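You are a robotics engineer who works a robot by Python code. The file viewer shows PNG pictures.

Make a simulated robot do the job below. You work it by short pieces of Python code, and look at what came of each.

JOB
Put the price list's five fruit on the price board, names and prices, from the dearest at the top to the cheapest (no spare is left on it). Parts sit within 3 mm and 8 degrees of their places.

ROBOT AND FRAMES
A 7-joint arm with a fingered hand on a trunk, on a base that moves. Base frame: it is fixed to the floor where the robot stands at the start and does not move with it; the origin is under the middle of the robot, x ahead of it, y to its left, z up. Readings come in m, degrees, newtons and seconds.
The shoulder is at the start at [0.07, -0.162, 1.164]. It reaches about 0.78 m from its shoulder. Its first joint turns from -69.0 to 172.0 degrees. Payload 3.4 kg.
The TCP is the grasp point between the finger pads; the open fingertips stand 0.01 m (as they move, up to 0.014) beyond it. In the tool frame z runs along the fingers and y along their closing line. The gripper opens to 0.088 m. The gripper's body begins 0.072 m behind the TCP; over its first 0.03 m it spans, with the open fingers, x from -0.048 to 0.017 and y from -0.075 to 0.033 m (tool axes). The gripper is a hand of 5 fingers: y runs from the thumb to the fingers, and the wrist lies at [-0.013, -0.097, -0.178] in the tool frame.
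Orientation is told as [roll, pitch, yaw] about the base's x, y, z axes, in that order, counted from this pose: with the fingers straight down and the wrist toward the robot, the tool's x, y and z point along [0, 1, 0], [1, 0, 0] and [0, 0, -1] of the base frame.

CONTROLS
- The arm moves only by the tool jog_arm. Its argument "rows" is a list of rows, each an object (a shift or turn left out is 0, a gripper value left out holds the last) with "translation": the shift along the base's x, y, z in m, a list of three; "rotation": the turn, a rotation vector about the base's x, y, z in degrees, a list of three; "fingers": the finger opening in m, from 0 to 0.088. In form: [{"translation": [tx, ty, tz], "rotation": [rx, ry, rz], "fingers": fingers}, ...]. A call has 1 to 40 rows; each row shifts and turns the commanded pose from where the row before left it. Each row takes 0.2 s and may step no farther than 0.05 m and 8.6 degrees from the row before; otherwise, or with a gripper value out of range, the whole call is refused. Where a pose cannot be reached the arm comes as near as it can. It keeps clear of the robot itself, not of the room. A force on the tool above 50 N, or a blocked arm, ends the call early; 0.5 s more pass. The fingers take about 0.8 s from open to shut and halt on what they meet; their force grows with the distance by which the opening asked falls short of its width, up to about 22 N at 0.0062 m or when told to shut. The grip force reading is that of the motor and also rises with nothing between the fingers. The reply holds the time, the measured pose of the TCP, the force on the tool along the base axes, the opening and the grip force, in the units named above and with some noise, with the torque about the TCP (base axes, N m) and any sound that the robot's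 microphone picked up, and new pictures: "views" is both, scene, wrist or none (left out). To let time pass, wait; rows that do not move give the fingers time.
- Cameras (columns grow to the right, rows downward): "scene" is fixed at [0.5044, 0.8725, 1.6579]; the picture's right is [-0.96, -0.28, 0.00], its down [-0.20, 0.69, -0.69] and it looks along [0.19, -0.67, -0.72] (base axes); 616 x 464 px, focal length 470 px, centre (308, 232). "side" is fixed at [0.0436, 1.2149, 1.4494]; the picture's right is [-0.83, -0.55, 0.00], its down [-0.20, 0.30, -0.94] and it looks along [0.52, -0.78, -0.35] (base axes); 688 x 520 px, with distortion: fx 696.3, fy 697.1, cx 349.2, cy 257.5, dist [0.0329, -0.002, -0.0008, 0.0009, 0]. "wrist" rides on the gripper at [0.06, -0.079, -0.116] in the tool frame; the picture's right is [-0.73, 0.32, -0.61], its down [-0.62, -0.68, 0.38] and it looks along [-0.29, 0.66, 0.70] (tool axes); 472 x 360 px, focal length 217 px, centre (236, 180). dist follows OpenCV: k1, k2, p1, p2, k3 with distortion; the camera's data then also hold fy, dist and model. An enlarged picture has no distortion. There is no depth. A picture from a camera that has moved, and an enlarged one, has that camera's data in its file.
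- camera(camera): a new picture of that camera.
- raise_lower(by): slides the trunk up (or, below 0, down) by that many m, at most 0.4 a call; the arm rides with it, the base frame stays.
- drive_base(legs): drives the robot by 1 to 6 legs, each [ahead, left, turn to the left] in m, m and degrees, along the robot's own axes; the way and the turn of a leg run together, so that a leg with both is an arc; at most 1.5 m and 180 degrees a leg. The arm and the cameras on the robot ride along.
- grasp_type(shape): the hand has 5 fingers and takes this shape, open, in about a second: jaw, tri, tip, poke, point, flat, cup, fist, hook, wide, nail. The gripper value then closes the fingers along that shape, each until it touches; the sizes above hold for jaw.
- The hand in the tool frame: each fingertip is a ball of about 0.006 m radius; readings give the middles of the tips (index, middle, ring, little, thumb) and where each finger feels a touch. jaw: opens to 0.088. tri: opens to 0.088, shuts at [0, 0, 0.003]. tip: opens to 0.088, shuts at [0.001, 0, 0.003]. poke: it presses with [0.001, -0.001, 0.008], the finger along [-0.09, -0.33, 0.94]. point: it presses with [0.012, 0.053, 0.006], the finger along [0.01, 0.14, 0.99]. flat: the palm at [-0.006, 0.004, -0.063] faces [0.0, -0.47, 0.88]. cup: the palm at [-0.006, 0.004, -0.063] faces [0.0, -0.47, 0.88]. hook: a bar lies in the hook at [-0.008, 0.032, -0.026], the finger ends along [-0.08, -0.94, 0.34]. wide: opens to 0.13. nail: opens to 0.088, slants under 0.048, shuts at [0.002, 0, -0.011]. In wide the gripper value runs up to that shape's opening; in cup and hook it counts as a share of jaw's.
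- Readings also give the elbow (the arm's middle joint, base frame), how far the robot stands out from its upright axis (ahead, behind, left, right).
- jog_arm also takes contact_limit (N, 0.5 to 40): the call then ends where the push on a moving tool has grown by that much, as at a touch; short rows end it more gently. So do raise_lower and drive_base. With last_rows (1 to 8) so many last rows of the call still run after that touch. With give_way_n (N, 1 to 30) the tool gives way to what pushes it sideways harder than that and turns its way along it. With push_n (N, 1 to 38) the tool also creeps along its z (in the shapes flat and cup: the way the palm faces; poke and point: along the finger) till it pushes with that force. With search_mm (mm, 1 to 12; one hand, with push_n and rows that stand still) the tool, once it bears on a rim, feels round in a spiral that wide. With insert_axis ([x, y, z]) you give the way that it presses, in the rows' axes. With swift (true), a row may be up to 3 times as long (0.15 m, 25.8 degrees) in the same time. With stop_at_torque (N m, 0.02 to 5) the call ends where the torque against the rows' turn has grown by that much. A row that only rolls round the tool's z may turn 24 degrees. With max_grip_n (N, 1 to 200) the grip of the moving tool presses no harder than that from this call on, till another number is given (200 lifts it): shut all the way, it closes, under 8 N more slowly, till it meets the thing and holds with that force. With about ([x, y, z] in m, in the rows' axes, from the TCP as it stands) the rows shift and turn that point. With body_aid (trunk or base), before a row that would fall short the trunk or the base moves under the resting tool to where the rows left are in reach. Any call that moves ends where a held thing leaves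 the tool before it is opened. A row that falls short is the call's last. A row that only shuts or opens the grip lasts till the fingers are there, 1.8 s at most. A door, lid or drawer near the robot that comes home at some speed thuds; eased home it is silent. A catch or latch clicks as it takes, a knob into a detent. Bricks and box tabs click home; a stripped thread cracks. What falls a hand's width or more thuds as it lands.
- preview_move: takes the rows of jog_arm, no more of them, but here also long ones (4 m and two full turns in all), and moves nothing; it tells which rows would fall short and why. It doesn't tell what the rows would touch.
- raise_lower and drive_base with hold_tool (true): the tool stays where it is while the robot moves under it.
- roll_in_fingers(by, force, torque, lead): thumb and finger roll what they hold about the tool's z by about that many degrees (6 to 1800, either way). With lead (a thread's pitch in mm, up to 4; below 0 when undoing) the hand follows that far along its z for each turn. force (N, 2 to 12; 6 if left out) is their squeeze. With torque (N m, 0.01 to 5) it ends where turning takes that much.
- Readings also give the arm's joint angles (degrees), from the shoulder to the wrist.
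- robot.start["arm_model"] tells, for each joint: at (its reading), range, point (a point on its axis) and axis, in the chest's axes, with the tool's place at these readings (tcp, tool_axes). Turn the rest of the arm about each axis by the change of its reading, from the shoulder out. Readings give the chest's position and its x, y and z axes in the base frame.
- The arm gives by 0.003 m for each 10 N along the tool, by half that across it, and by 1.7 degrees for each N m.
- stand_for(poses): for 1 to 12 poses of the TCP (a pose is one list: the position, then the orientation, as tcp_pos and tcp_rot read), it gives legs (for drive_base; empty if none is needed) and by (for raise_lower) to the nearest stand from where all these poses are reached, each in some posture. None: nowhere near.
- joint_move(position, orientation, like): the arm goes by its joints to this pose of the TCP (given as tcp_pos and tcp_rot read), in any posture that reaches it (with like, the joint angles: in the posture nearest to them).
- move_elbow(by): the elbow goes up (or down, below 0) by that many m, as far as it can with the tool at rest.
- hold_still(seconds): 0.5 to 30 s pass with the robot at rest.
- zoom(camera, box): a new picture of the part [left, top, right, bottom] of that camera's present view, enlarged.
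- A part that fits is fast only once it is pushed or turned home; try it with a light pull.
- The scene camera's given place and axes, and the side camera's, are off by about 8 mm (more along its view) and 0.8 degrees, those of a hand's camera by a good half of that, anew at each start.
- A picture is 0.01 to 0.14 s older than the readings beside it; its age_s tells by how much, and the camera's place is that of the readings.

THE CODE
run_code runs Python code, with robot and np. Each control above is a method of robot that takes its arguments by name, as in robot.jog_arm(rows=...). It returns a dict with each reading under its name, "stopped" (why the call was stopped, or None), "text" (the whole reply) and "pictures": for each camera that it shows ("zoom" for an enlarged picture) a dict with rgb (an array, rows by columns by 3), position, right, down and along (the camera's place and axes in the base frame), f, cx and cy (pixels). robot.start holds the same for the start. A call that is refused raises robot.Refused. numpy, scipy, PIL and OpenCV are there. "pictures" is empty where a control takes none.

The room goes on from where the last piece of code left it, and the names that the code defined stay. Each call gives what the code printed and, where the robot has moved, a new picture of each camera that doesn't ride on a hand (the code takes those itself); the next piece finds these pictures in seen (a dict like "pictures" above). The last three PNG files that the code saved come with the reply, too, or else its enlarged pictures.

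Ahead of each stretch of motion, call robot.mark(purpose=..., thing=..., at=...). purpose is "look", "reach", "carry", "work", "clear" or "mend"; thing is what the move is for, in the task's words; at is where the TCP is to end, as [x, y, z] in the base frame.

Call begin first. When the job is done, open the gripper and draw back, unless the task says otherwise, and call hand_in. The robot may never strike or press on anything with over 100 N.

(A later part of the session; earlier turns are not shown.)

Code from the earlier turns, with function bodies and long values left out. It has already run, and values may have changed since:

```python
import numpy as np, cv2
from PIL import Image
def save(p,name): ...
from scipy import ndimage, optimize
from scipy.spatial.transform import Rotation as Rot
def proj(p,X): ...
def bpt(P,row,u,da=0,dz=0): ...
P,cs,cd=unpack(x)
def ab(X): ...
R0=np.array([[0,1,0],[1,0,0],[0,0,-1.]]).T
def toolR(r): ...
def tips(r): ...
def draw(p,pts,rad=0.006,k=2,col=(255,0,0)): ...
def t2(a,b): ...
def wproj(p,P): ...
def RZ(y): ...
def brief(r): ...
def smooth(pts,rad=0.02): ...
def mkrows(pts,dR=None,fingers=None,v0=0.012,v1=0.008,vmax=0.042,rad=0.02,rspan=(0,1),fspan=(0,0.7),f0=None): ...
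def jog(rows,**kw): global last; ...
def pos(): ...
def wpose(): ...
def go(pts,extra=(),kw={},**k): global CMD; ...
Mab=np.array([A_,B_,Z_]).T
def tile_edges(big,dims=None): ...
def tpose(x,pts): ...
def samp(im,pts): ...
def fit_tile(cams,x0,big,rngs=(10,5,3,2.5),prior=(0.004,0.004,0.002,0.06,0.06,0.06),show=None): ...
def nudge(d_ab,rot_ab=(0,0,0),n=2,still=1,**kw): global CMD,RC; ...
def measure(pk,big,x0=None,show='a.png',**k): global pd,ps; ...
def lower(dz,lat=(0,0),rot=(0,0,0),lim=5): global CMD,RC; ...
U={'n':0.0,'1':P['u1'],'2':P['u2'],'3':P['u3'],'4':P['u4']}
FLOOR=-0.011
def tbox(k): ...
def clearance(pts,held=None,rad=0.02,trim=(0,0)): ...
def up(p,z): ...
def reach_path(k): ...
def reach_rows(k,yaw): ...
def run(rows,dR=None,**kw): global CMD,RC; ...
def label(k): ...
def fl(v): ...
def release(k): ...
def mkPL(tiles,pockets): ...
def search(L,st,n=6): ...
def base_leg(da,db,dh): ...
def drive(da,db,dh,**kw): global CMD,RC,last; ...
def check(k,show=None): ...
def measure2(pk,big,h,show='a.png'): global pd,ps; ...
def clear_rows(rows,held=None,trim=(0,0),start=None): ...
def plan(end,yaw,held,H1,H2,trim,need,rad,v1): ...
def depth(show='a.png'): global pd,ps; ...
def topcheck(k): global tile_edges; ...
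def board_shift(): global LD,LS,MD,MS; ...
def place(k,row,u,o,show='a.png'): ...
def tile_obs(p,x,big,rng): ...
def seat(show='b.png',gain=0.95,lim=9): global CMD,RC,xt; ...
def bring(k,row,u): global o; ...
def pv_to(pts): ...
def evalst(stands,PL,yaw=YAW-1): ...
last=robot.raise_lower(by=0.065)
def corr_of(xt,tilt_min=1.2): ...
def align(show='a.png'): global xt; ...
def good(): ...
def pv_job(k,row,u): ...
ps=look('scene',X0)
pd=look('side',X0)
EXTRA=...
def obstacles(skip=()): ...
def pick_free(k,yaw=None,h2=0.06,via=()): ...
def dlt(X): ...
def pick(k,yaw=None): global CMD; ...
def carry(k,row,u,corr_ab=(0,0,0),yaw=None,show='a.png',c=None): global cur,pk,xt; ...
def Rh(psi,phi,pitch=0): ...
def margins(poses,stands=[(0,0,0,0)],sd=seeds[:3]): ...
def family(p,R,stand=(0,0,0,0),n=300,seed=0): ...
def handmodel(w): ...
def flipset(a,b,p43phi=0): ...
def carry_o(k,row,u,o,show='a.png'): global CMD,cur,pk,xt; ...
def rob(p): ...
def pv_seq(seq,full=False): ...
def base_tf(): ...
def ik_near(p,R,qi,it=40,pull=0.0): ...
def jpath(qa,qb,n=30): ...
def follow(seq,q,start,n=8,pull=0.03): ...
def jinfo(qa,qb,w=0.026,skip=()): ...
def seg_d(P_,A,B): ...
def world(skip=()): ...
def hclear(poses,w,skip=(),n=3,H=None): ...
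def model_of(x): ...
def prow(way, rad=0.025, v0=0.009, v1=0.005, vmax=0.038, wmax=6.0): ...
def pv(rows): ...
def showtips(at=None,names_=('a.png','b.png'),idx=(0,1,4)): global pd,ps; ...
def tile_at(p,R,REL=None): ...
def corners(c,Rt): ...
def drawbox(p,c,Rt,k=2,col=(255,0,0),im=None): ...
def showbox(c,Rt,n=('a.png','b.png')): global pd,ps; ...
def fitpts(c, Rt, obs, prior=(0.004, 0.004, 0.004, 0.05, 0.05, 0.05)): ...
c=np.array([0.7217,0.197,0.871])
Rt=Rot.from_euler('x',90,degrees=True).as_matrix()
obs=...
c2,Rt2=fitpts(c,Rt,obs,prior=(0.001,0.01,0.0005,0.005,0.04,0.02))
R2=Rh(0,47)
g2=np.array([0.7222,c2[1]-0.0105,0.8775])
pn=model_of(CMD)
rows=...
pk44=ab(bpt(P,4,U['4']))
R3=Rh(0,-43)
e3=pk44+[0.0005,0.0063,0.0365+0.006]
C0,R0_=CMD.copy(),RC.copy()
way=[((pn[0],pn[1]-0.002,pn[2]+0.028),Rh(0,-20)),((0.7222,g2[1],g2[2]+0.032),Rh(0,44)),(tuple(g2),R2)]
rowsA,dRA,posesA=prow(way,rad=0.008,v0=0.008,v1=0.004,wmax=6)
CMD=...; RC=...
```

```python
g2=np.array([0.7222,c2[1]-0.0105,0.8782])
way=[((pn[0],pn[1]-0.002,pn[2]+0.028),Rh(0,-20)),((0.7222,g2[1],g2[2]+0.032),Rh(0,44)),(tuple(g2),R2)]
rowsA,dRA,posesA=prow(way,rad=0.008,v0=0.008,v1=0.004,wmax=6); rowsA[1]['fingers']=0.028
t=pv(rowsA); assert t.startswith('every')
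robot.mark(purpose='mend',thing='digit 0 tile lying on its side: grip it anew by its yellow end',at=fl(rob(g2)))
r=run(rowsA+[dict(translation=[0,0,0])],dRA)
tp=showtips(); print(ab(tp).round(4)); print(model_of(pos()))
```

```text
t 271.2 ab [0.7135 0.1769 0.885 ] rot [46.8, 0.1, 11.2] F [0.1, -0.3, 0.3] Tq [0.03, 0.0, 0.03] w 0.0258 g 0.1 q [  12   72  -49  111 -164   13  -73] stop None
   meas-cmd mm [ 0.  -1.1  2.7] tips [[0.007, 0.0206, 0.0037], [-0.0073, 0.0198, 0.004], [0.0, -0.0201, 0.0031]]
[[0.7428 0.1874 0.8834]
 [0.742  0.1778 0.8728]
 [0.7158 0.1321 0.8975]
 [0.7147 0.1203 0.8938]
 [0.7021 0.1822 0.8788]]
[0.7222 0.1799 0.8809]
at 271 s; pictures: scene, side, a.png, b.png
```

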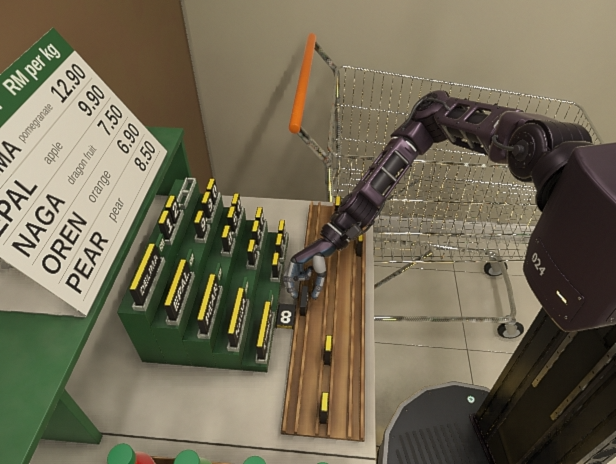

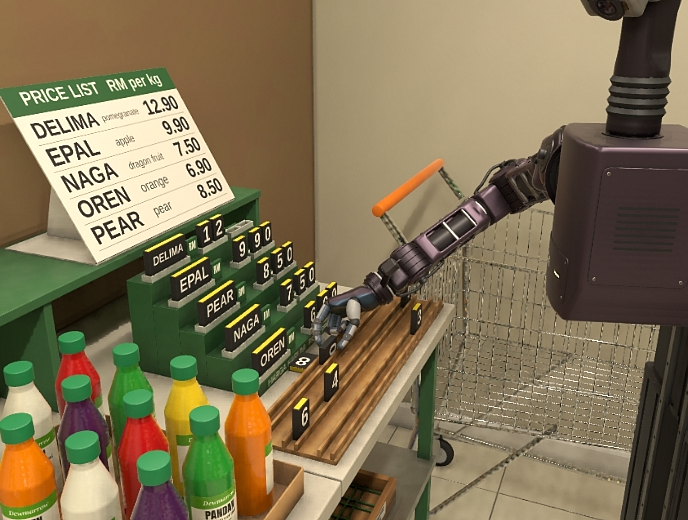

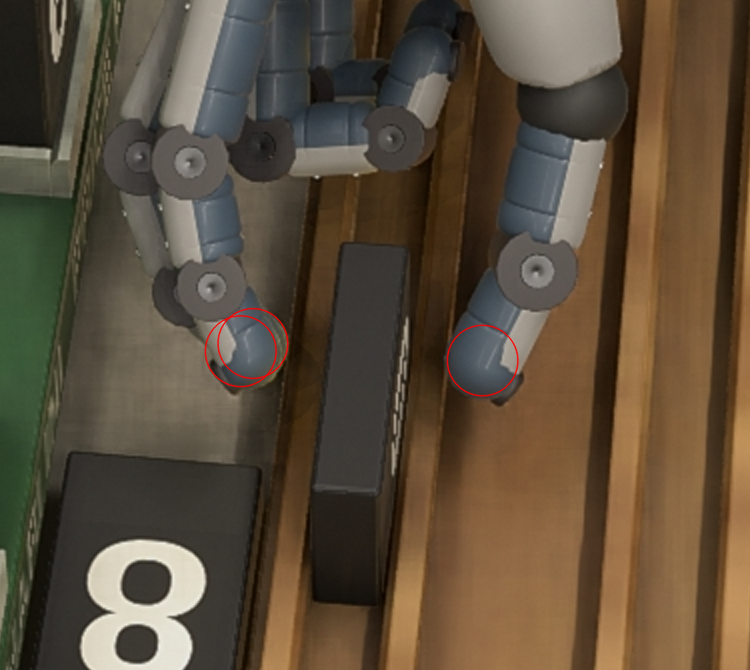

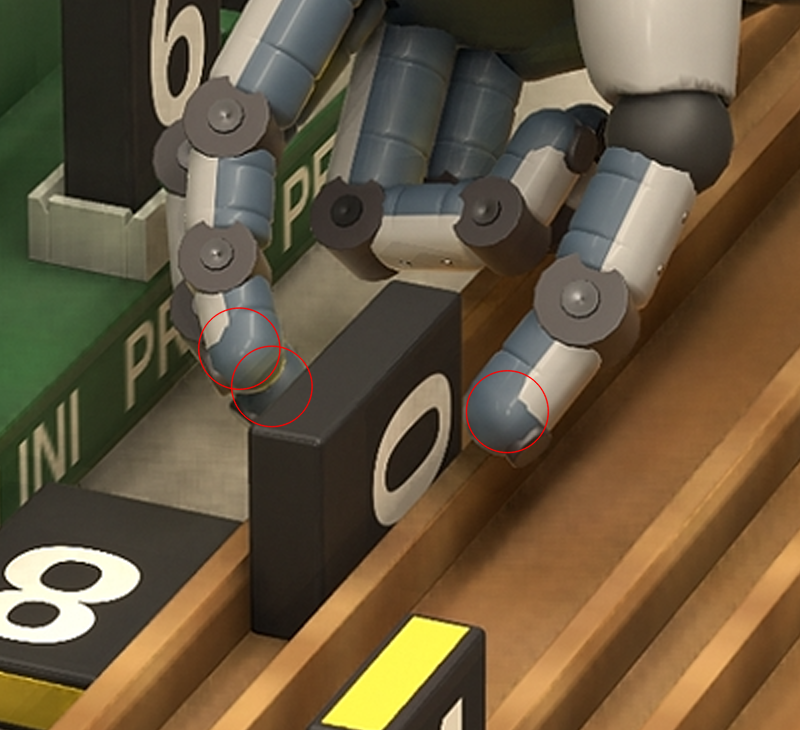

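```python
r=run([dict(translation=fl(Mab@np.array([0.0003,0.0015,-0.0027]))),dict(fingers=0.0),dict(fingers=0.0)],max_grip_n=8)
print(last['touch'])
tp=showtips(); print(ab(tp).round(4)); print(model_of(pos()))
c,Rt=c2,Rt2; showbox(c,Rt)
```

```text
t 273.0 ab [0.7142 0.1795 0.8811] rot [46.8, 0.1, 11.1] F [1.8, -0.5, 1.3] Tq [0.02, -0.04, -0.02] w 0.0097 g 5.7 q [  12   72  -49  111 -164   13  -73] stop None
   meas-cmd mm [ 0.3 -0.   1.5] tips [[0.0067, 0.0091, 0.0039], [-0.0066, 0.0127, 0.003], [-0.0007, -0.0108, 0.0018]]
[[0.0073, 0.005, 0.0043], [-0.0092, 0.0119, 0.0076], None, None, [-0.0002, -0.0078, 0.0018]]
[[0.732  0.1899 0.8792]
 [0.7355 0.1802 0.8701]
 [0.7171 0.1309 0.8962]
 [0.7157 0.1209 0.8943]
 [0.712  0.1834 0.8753]]
[0.7228 0.1825 0.877 ]
at 273 s; pictures: scene, side, a.png, b.png
```

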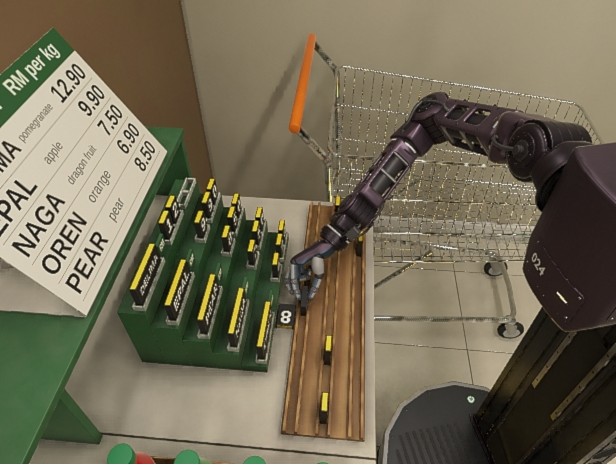

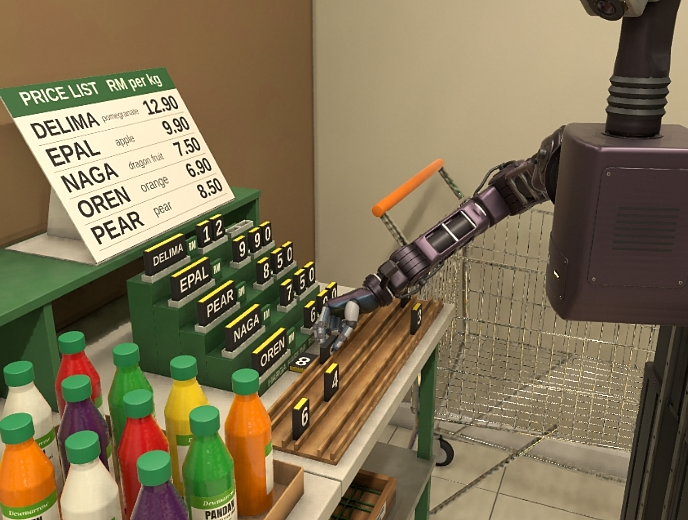

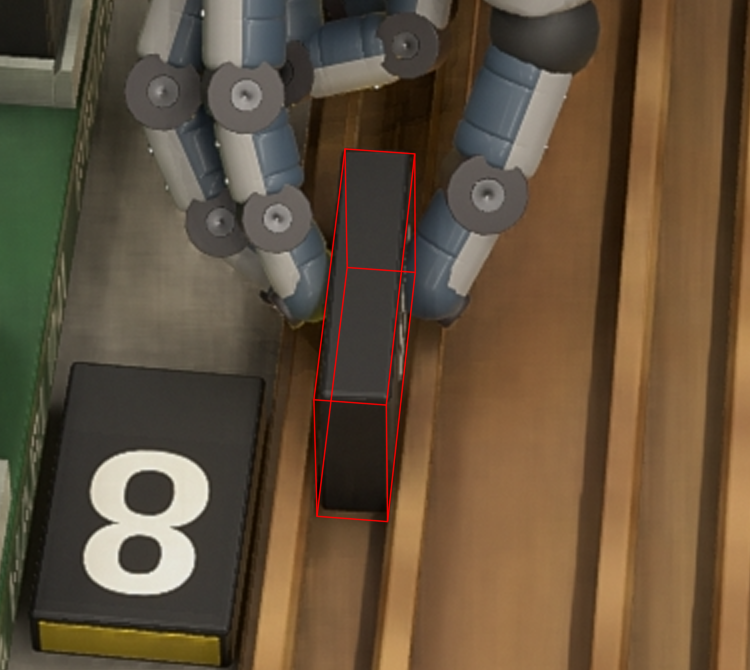

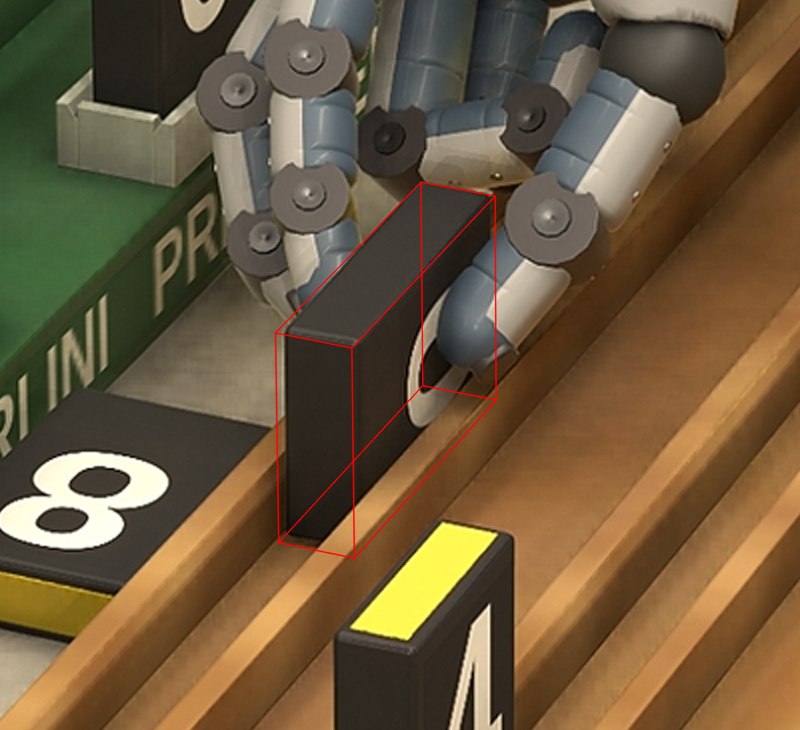

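```python
r=run([dict(translation=[0,0,0.0025],fingers=0.0),dict(fingers=0.0),dict(fingers=0.0)],max_grip_n=8)
print(last['touch']); print(model_of(pos()))
showbox(c2+[0,0,0.002],Rt2)
```

```text
t 273.7 ab [0.7152 0.1807 0.8819] rot [46.8, 0.2, 11.1] F [1.8, -0.6, -1.2] Tq [0.0, -0.01, -0.04] w 0.0091 g 5.4 q [  11   71  -47  111 -161   13  -77] stop None
   meas-cmd mm [ 1.4  1.2 -0.2] tips [[0.0067, 0.0091, 0.0039], [-0.0066, 0.0127, 0.003], [-0.0009, -0.0118, 0.0009]]
[[0.0075, 0.0054, 0.0045], [-0.01, 0.0111, 0.0099], None, None, [0.0005, -0.0066, 0.0034]]
[0.7239 0.1838 0.8778]
at 274 s; pictures: scene, side, a.png, b.png
```

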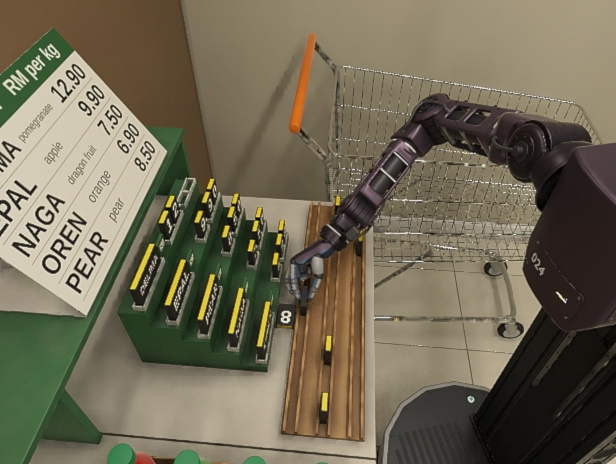

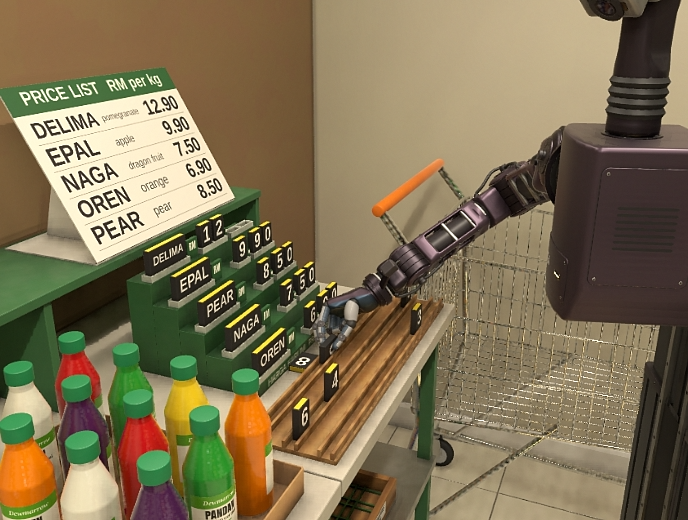

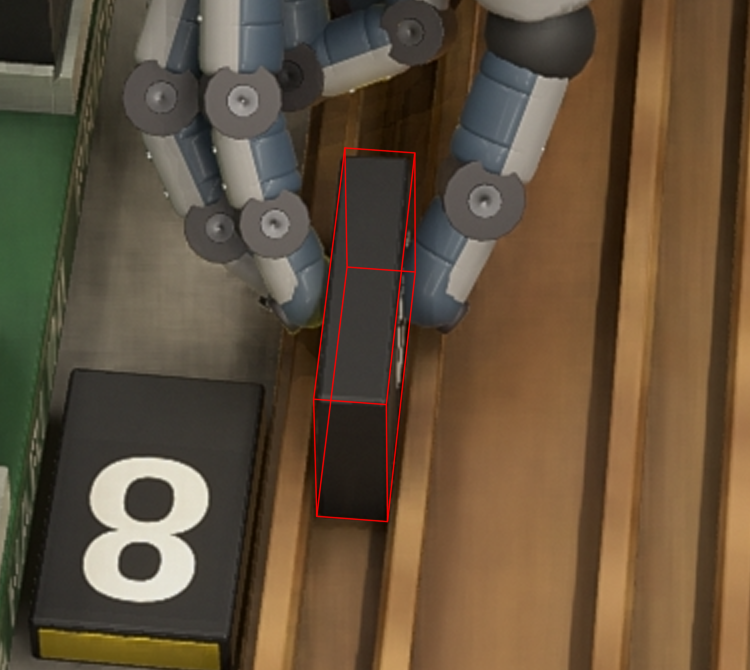

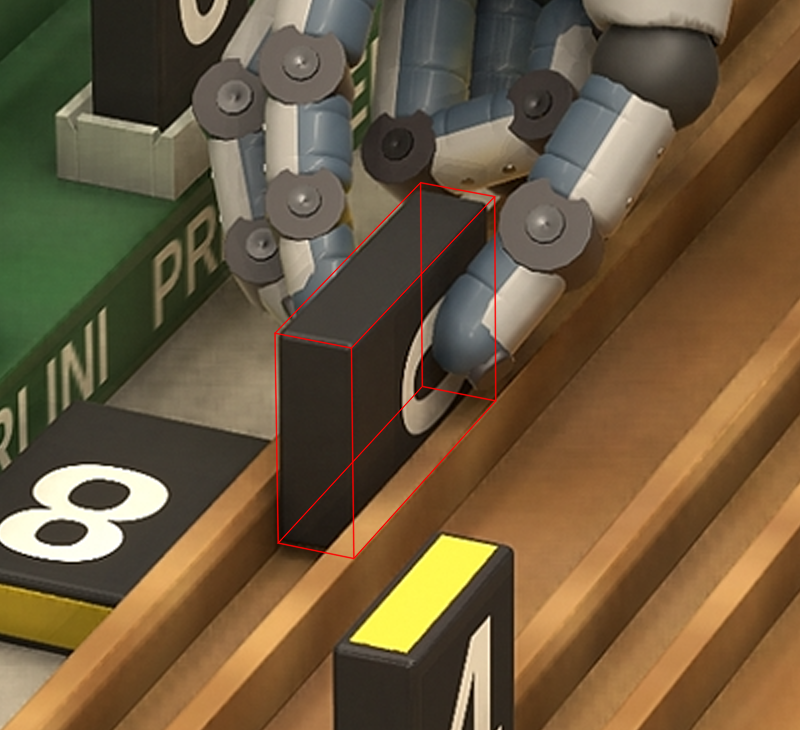

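```python
r=run([dict(translation=fl(Mab@np.array([-0.0005,0,0.0025])),fingers=0.0),dict(fingers=0.0),dict(fingers=0.0)],max_grip_n=8)
print(last['touch']); print(model_of(pos()))
showbox(c2+[0,0,0.003],Rt2)
```

```text
t 274.8 ab [0.714  0.1806 0.8859] rot [46.8, 0.1, 11.1] F [-1.2, 0.3, -0.6] Tq [0.03, 0.02, 0.01] w 0.0092 g 5.4 q [  11   72  -47  112 -160   14  -76] stop None
   meas-cmd mm [0.6 1.  1.3] tips [[0.0067, 0.0091, 0.0039], [-0.0074, 0.0102, 0.0022], [-0.0009, -0.0118, 0.0009]]
[[0.0071, 0.0044, 0.0042], [-0.0081, 0.0045, 0.0032], None, None, [0.0, -0.0068, 0.0021]]
[0.7226 0.1836 0.8818]
at 275 s; pictures: scene, side, a.png, b.png
```

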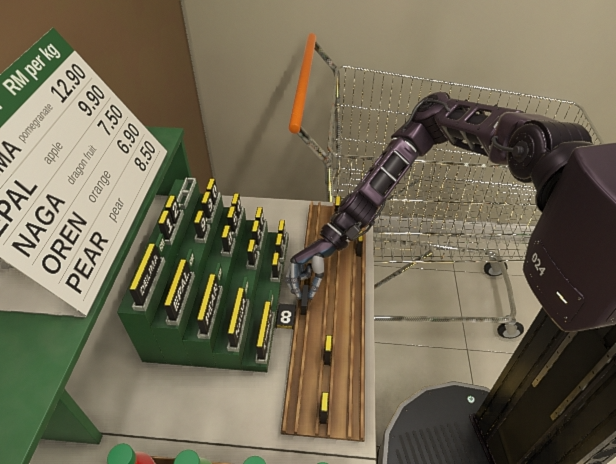

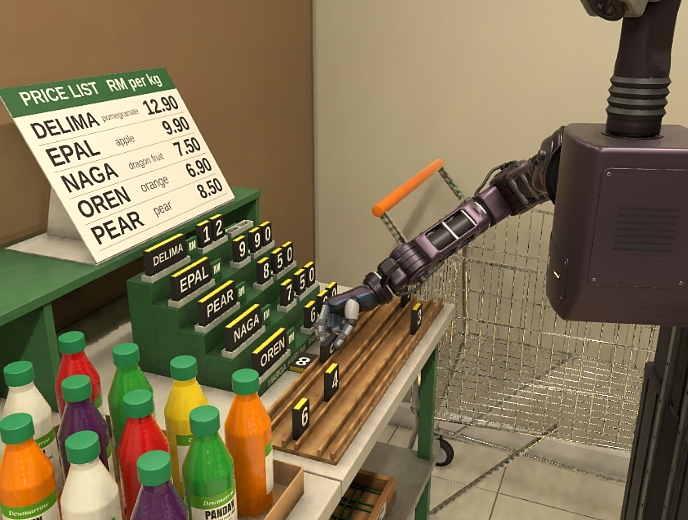

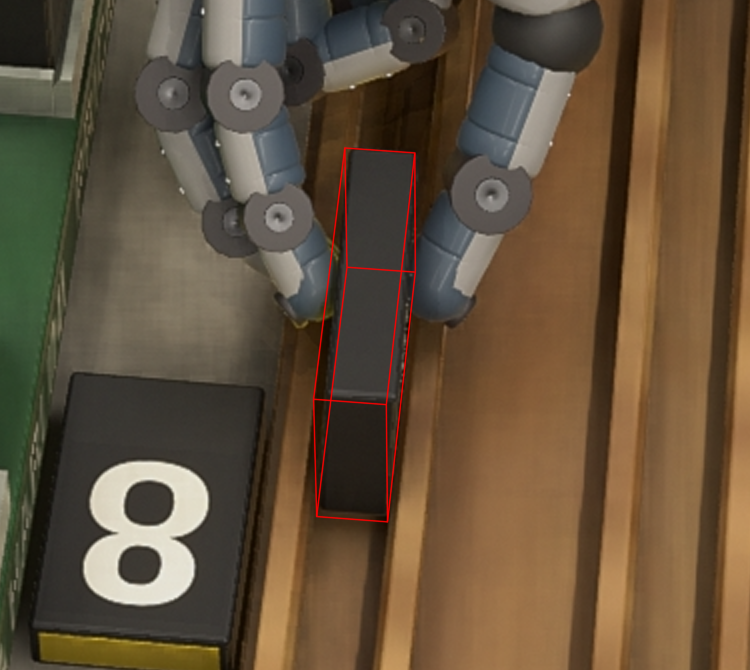

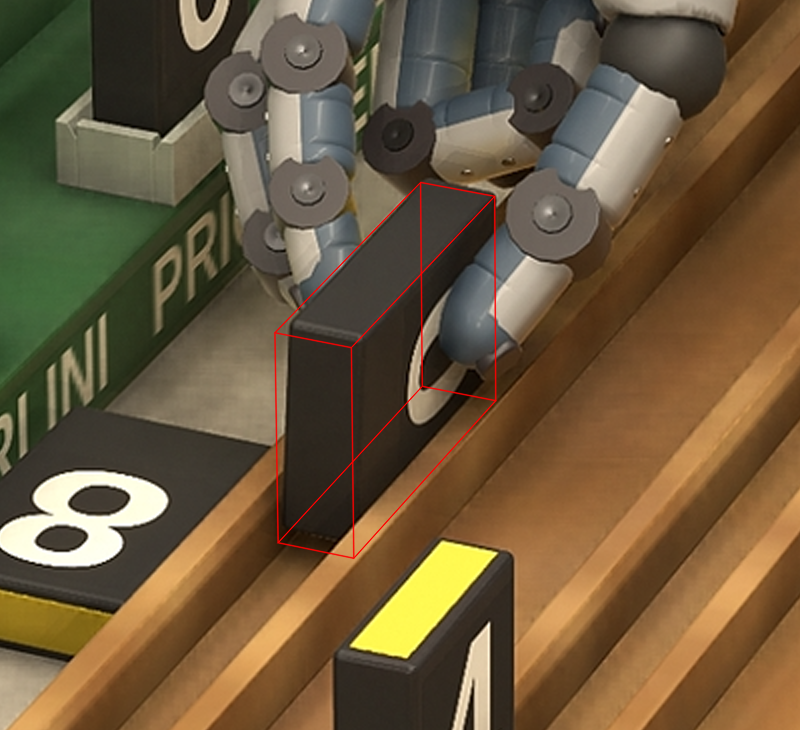

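```python
r=run([dict(fingers=0.0)],max_grip_n=9)
print(last['touch']); print(model_of(pos()))
showbox(c2+[0,0,0.004],Rt2)
```

```text
t 275.2 ab [0.714  0.1806 0.8859] rot [46.8, 0.1, 11.1] F [-0.5, -0.7, -0.3] Tq [0.02, 0.0, -0.01] w 0.0098 g 6.3 q [  11   72  -47  112 -160   14  -76] stop None
   meas-cmd mm [0.6 1.  1.3] tips [[0.0075, 0.0099, 0.0037], [-0.0074, 0.0102, 0.0022], [-0.0004, -0.011, 0.0021]]
[[0.0087, 0.0047, 0.0039], [-0.0074, 0.0055, 0.0021], None, None, [-0.0001, -0.0069, 0.0017]]
[0.7226 0.1836 0.8818]
at 275 s; pictures: scene, side, a.png, b.png
```

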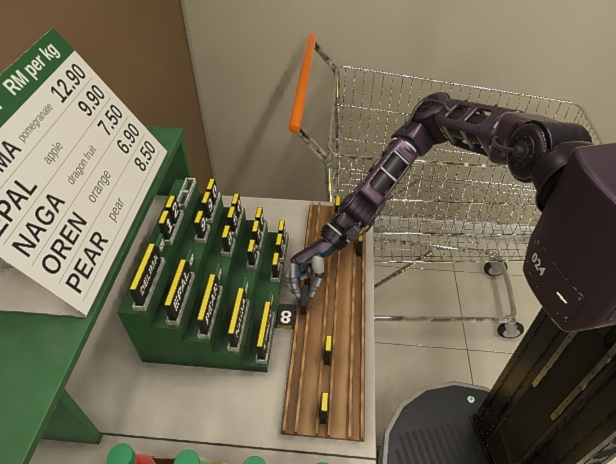

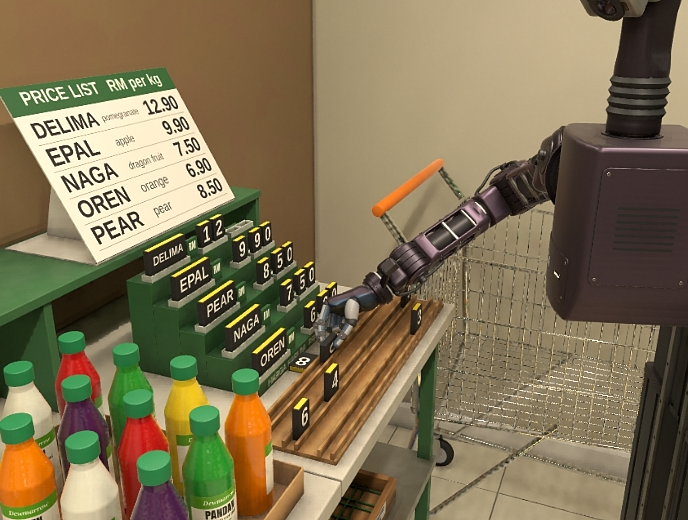

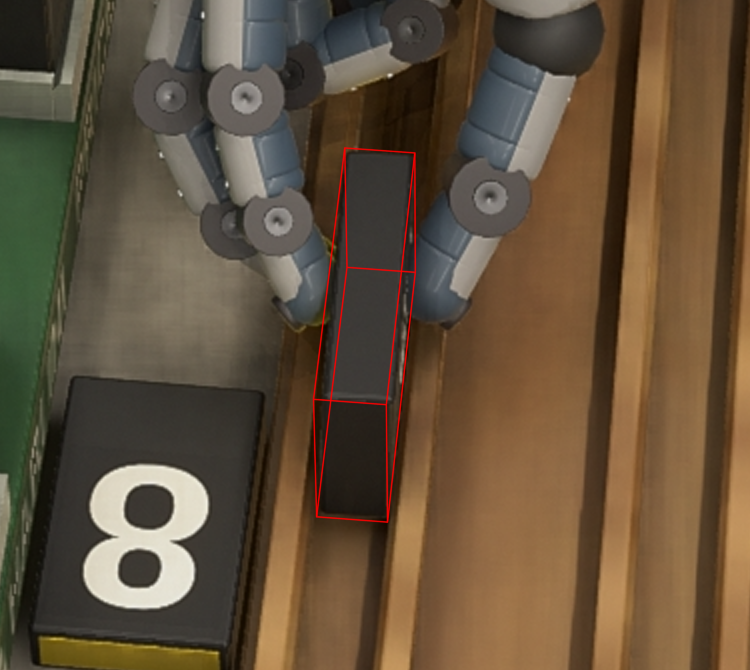

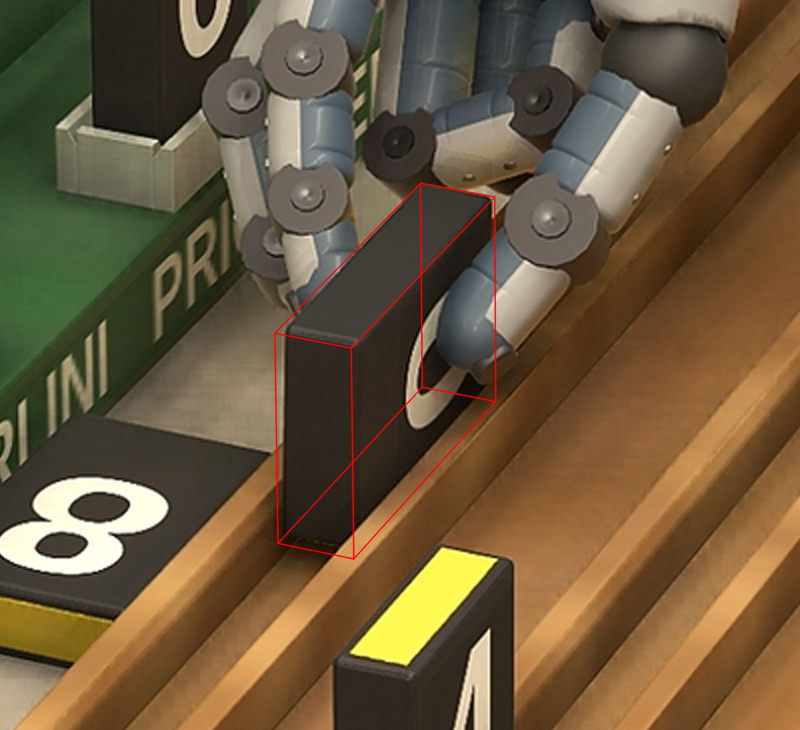

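```python
obs=[(pd,(1,-1,-1),(283,535)),(pd,(-1,1,-1),(358,342)),(pd,(1,1,-1),(288,329)),(pd,(-1,1,1),(491,198)),(pd,(1,1,1),(424,185)),(ps,(1,-1,-1),(319,513)),(ps,(-1,1,-1),(390,402)),(ps,(1,1,-1),(323,398)),(ps,(1,1,1),(348,153)),(ps,(-1,1,1),(413,155))]
c3,Rt3=fitpts(c2+[0,0,0.004],Rt2,obs); print(c3.round(4),Rt3.round(3))
pm0=model_of(pos()); R_=Mab.T@toolR(last); REL=(R_.T@(c3-pm0),R_.T@Rt3); print(REL[0])
def hand_for(c,Rt,REL):
    R_=Rt@REL[1].T; return c-R_@REL[0],Mab@R_
e3,R3=hand_for(pk44+[0,0,0.026+0.007],np.eye(3),REL); print(e3,Rot.from_matrix(Mab.T@R3@R0.T).as_euler('xyz',degrees=True))
pn=model_of(CMD)
wayB=[((pn[0],pn[1],pn[2]+0.06),RC),((0.75,0.17,1.05),Rh(0,-5)),((0.88,0.09,1.13),Rh(0,-36)),((e3[0],e3[1],e3[2]+0.06),R3),(tuple(e3),R3)]
rowsB,dRB,posesB=prow(wayB,v0=0.005,vmax=0.03,wmax=5.5); print(len(rowsB),pv(rowsB))
EXTRA.pop('side0',None)
print(hclear(posesB[6:],0.008,skip=('trolley',),n=5))
def tclear(poses,REL,skip=('trolley',),n=8):
    O=world(skip); best=[]
    for i,(p,R) in enumerate(poses):
        c,Rt=tile_at(p,R,REL); g=np.array([c+Rt@np.array([i_*0.006,j*0.017,k*0.026]) for i_ in(-1,1) for j in(-1,0,1) for k in(-1,0,1)])
        for k,(lo,hi) in O.items(): best.append((round(float(np.linalg.norm(np.maximum(0,np.maximum(lo-g,g-hi)),axis=1).min())*1000,1),k,i))
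    d={}
    for b in sorted(best): d.setdefault(b[1],b)
    return list(d.values())[:n]
print(tclear(posesB[10:],REL))
```

```text
res [-0.6  0.4  0.   0.7 -1.3 -0.2  0.8  0.2 -0.8 -0.2  0.8  0.6  0.9 -0.4 -0.  -0.7 -0.2 -1.   0.4 -0. ] shift [-0.4  0.5  0.8] [ 1.  -1.3  1.2]
[0.7213 0.192  0.876 ] [[ 1.    -0.017  0.018]
 [ 0.018 -0.018 -1.   ]
 [ 0.017  1.    -0.017]]
[ 0.0015 -0.0013  0.0101]
[0.9809 0.0327 1.0646] [-44.1947  -1.2802  -1.0708]
26 every row is in reach
[(17.3, 'M2', 17, 0), (24.8, 'rail2+1', 1, 0), (25.7, 'shelf', 6, 144), (28.4, 'sign', 7, 143), (28.7, 'rim4', 0, 144)]
[(7.2, 'rim4', 140), (18.2, 'step4', 140), (28.9, 'rail2-1', 0), (29.1, 'rail2+1', 0), (35.0, 'flat8', 0), (36.0, 'F8', 140), (36.9, 'F1', 140), (37.1, 'rack', 0)]
at 275 s; pictures: scene, side
```

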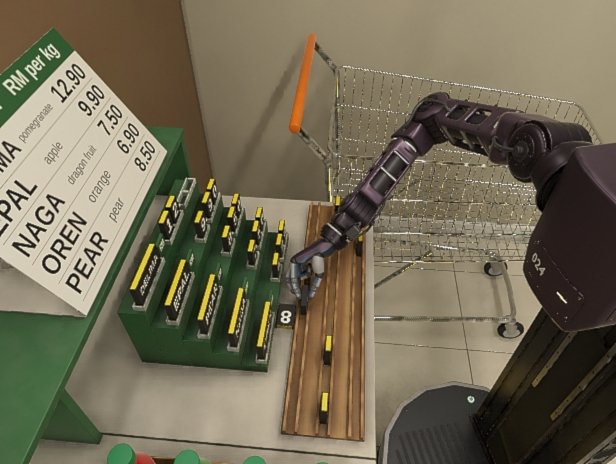

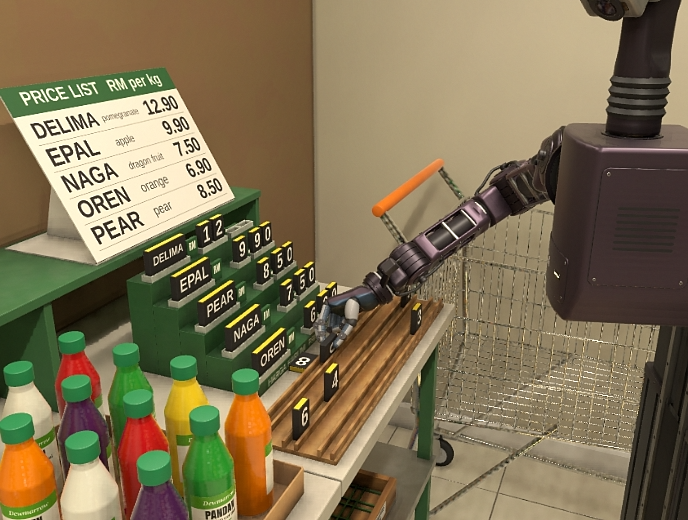

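```python
robot.mark(purpose='carry',thing='digit 0 tile for the top row (12.90)',at=fl(rob(e3-[0,0,0.018])))
r=run(rowsB+[dict(translation=[0,0,0])],dRB)
print(last['touch'])
c,Rt=tile_at(model_of(pos()),toolR(last),REL); print(c.round(4),Rt.round(3)); showbox(c,Rt)
w=robot.camera(camera='wrist')['pictures']['wrist']
Image.fromarray(w['rgb']).resize((944,720),Image.LANCZOS).save('w.png')
```

```text
t 281.7 ab [0.9733 0.0275 1.0701] rot [-44.2, -1.1, 10.2] F [0.3, -1.4, -0.3] Tq [-0.01, 0.01, 0.0] w 0.0089 g 6.5 q [ 103   35 -128   53 -122   64 -144] stop None
   meas-cmd mm [ 1.9 -0.9  1.4] tips [[0.0071, 0.0086, 0.0029], [-0.0076, 0.0107, 0.0028], [0.0005, -0.0118, 0.0023]]
[[0.0068, 0.0041, 0.0036], [-0.0075, 0.0067, 0.0021], None, None, [-0.0003, -0.0067, 0.0012]]
[0.9815 0.026  1.0577] [[ 1.     0.001  0.003]
 [-0.001  1.     0.   ]
 [-0.003 -0.     1.   ]]
at 282 s; pictures: scene, side, a.png, b.png, w.png
```

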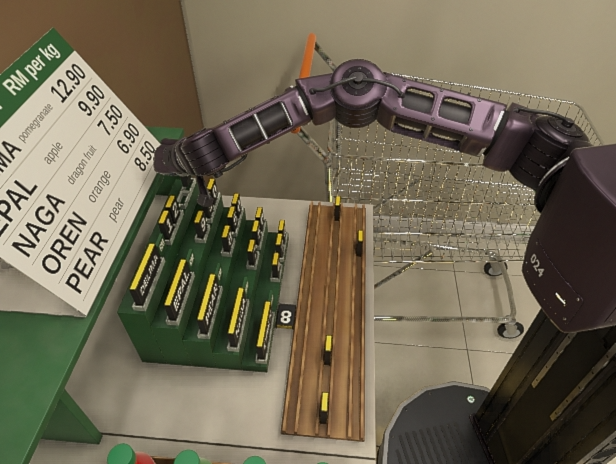

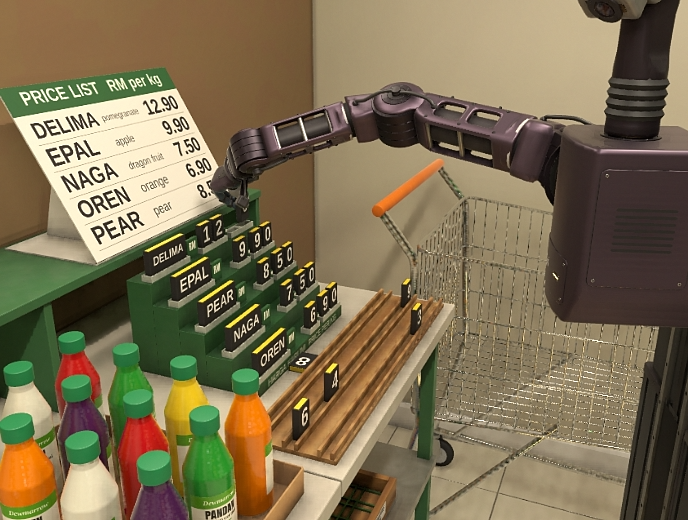

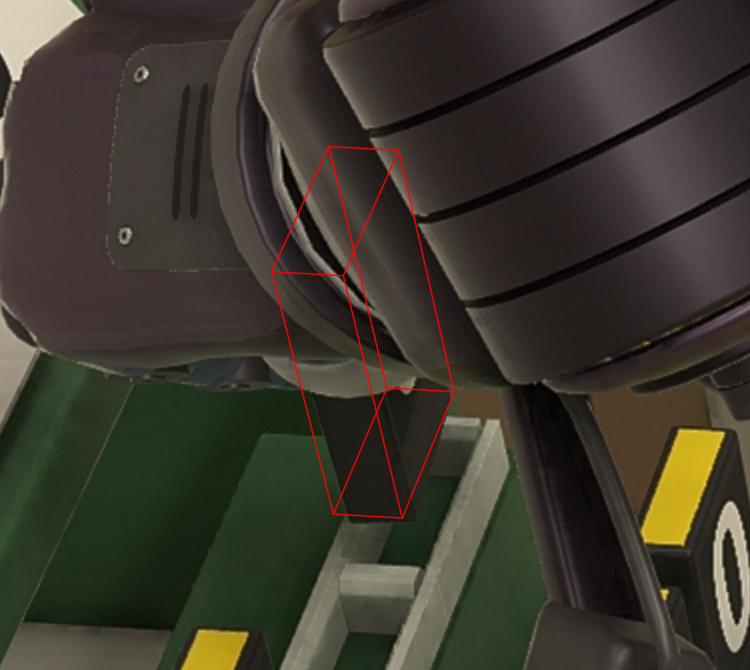

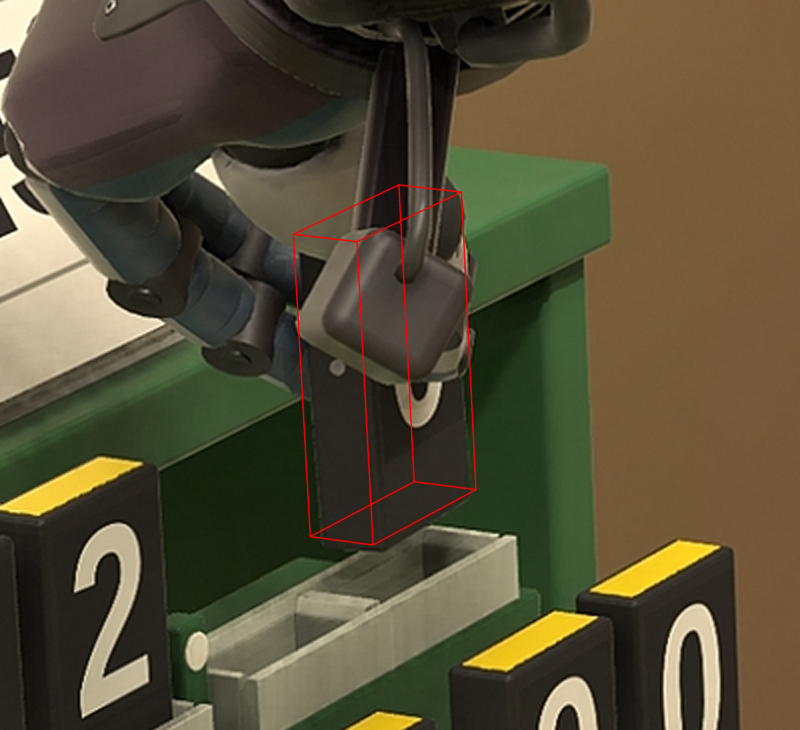

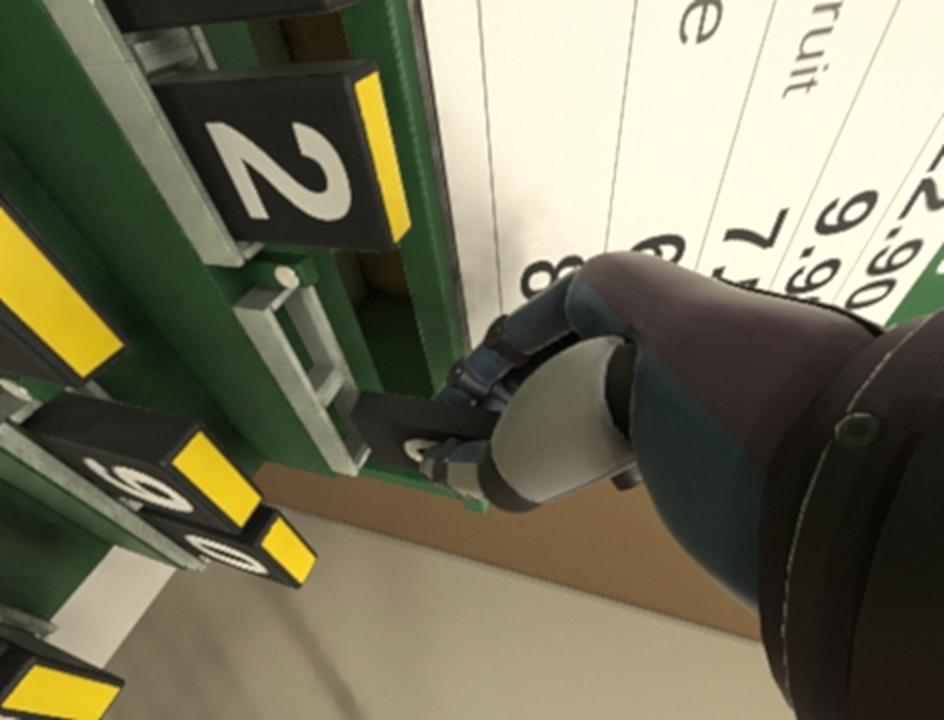

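```python
def bright(p,g=0.55):
    q=dict(p); q['rgb']=(255*(p['rgb']/255.)**g).astype(np.uint8); return q
def grid(im,x0,y0,k,step=20):
    im=im.copy()
    for x in range((x0//step+1)*step,x0+im.shape[1]//k,step):
        cv2.line(im,((x-x0)*k,0),((x-x0)*k,8),(255,0,0),1); cv2.putText(im,str(x),((x-x0)*k-12,22),0,0.4,(255,0,0),1)
    for y in range((y0//step+1)*step,y0+im.shape[0]//k,step):
        cv2.line(im,(0,(y-y0)*k),(8,(y-y0)*k),(255,0,0),1); cv2.putText(im,str(y),(10,(y-y0)*k+4),0,0.4,(255,0,0),1)
    return im
def crop(p,x0,y0,x1,y1,k=3,g=0.55,box=None):
    off=np.array([250,130]) if p['cam']=='scene' else np.array([300,150])
    im=cv2.resize(bright(p,g)['rgb'],None,fx=2*k,fy=2*k,interpolation=cv2.INTER_CUBIC)
    if box is not None: im=drawbox(p,*box,k=2*k,im=im.copy())
    return grid(im[(y0+off[1])*k:(y1+off[1])*k,(x0+off[0])*k:(x1+off[0])*k],x0,y0,k)
save(crop(ps,280,360,540,620),'a.png'); save(crop(pd,270,370,550,640),'b.png')
z=robot.zoom(camera='wrist',box=[145,175,235,245])['pictures']['zoom']; save(bright(z),'w.png'); print(z['rgb'].shape)
```

```text
(360, 472, 3)
at 282 s; pictures: a.png, b.png, w.png
```

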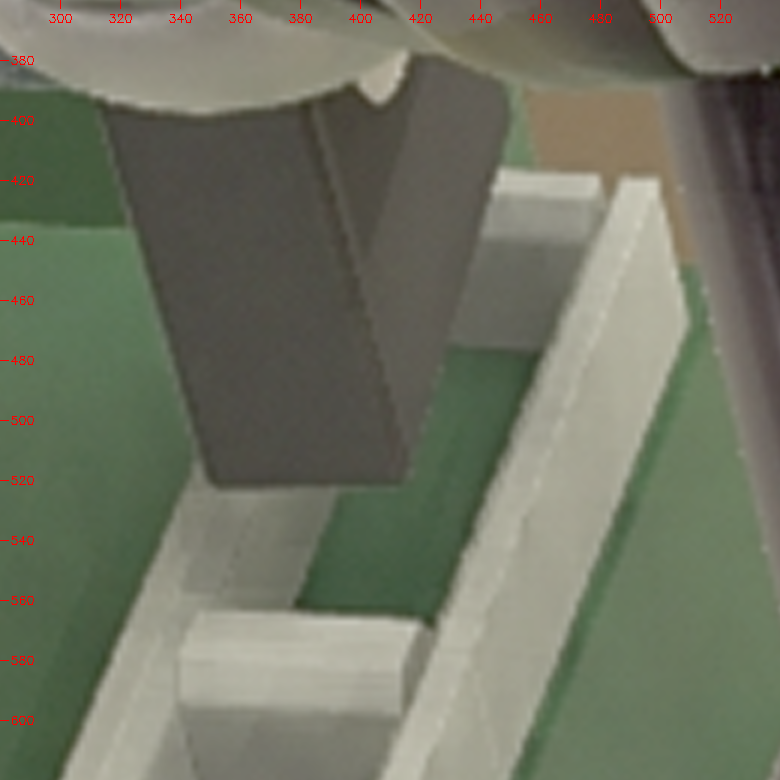

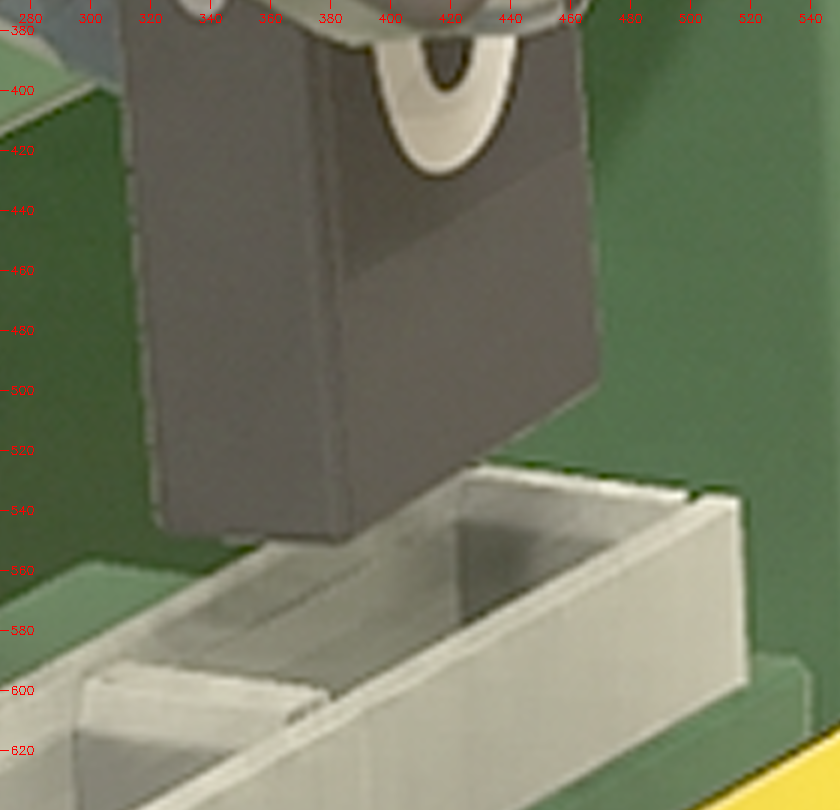

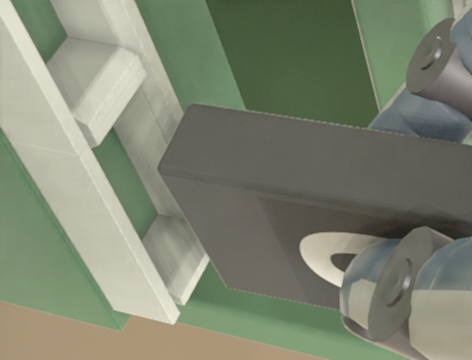

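```python
def fitpe(c,Rt,obs,edges=(),prior=(0.004,0.004,0.002,0.05,0.06,0.08),half=(0.0056,0.0166,0.0256)):
    def pose(x): return c+x[:3],Rot.from_rotvec(x[3:]).as_matrix()@Rt
    def pj(p,cc,RR,s): return proj(p,Mab@(cc+RR@(np.array(s)*half)))[0]*2-(np.array([250,130]) if p['cam']=='scene' else np.array([300,150]))
    def res(x):
        cc,RR=pose(x); R=[x/np.array(prior)]
        for p,s,uv in obs: R.append((pj(p,cc,RR,s)-uv)/1.5)
        for p,s1,s2,uv in edges:
            A=pj(p,cc,RR,s1);B=pj(p,cc,RR,s2);t=(B-A)/np.linalg.norm(B-A);d=np.array(uv)-A; R.append([(d[0]*t[1]-d[1]*t[0])/1.5])
        return np.concatenate(R)
    r=optimize.least_squares(res,np.zeros(6),x_scale=[1e-3]*3+[0.02]*3); sd=np.sqrt(np.diag(np.linalg.inv(r.jac.T@r.jac)))
    print('res',r.fun[6:].round(1),'shift',(r.x[:3]*1000).round(1),np.degrees(r.x[3:]).round(1),'sd',(sd[:3]*1000).round(1),np.degrees(sd[3:]).round(1)); return pose(r.x)
obs=[(ps,(1,1,-1),(351,521.5)),(ps,(-1,1,-1),(414,520.5)),(ps,(-1,-1,-1),(449.5,397)),(pd,(1,1,-1),(324,545)),(pd,(-1,1,-1),(383,550.5)),(pd,(-1,-1,-1),(468.5,497))]
edges=[(ps,(1,1,-1),(1,1,1),(315.5,395)),(ps,(-1,1,-1),(-1,1,1),(383,395)),(pd,(1,1,-1),(1,1,1),(311,385)),(pd,(-1,-1,-1),(-1,-1,1),(462,385)),(pd,(-1,1,-1),(-1,1,1),(375,385))]
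c4,Rt4=fitpe(c,Rt,obs,edges); bot=c4-Rt4[:,2]*0.026
print('bottom - pocket mm',((bot-pk44)*1000).round(2),'rot',np.degrees(Rot.from_matrix(Rt4).as_rotvec()).round(2))
save(crop(ps,280,360,540,620,box=(c4,Rt4)),'a.png'); save(crop(pd,270,370,550,640,box=(c4,Rt4)),'b.png')
```

```text
res [-1.1  0.1  0.5  0.2 -0.6  0.8 -0.5  0.1  1.1 -0.2  0.5 -0.7 -0.1 -0.5  1.   0.3 -0.6] shift [-0.4  0.4 -1.4] [0.5 1.  5.1] sd [0.3 0.4 0.3] [0.5 0.4 0.3]
bottom - pocket mm [ 0.91 -0.3   6.95] rot [0.47 1.14 5.07]
at 282 s; pictures: a.png, b.png
```

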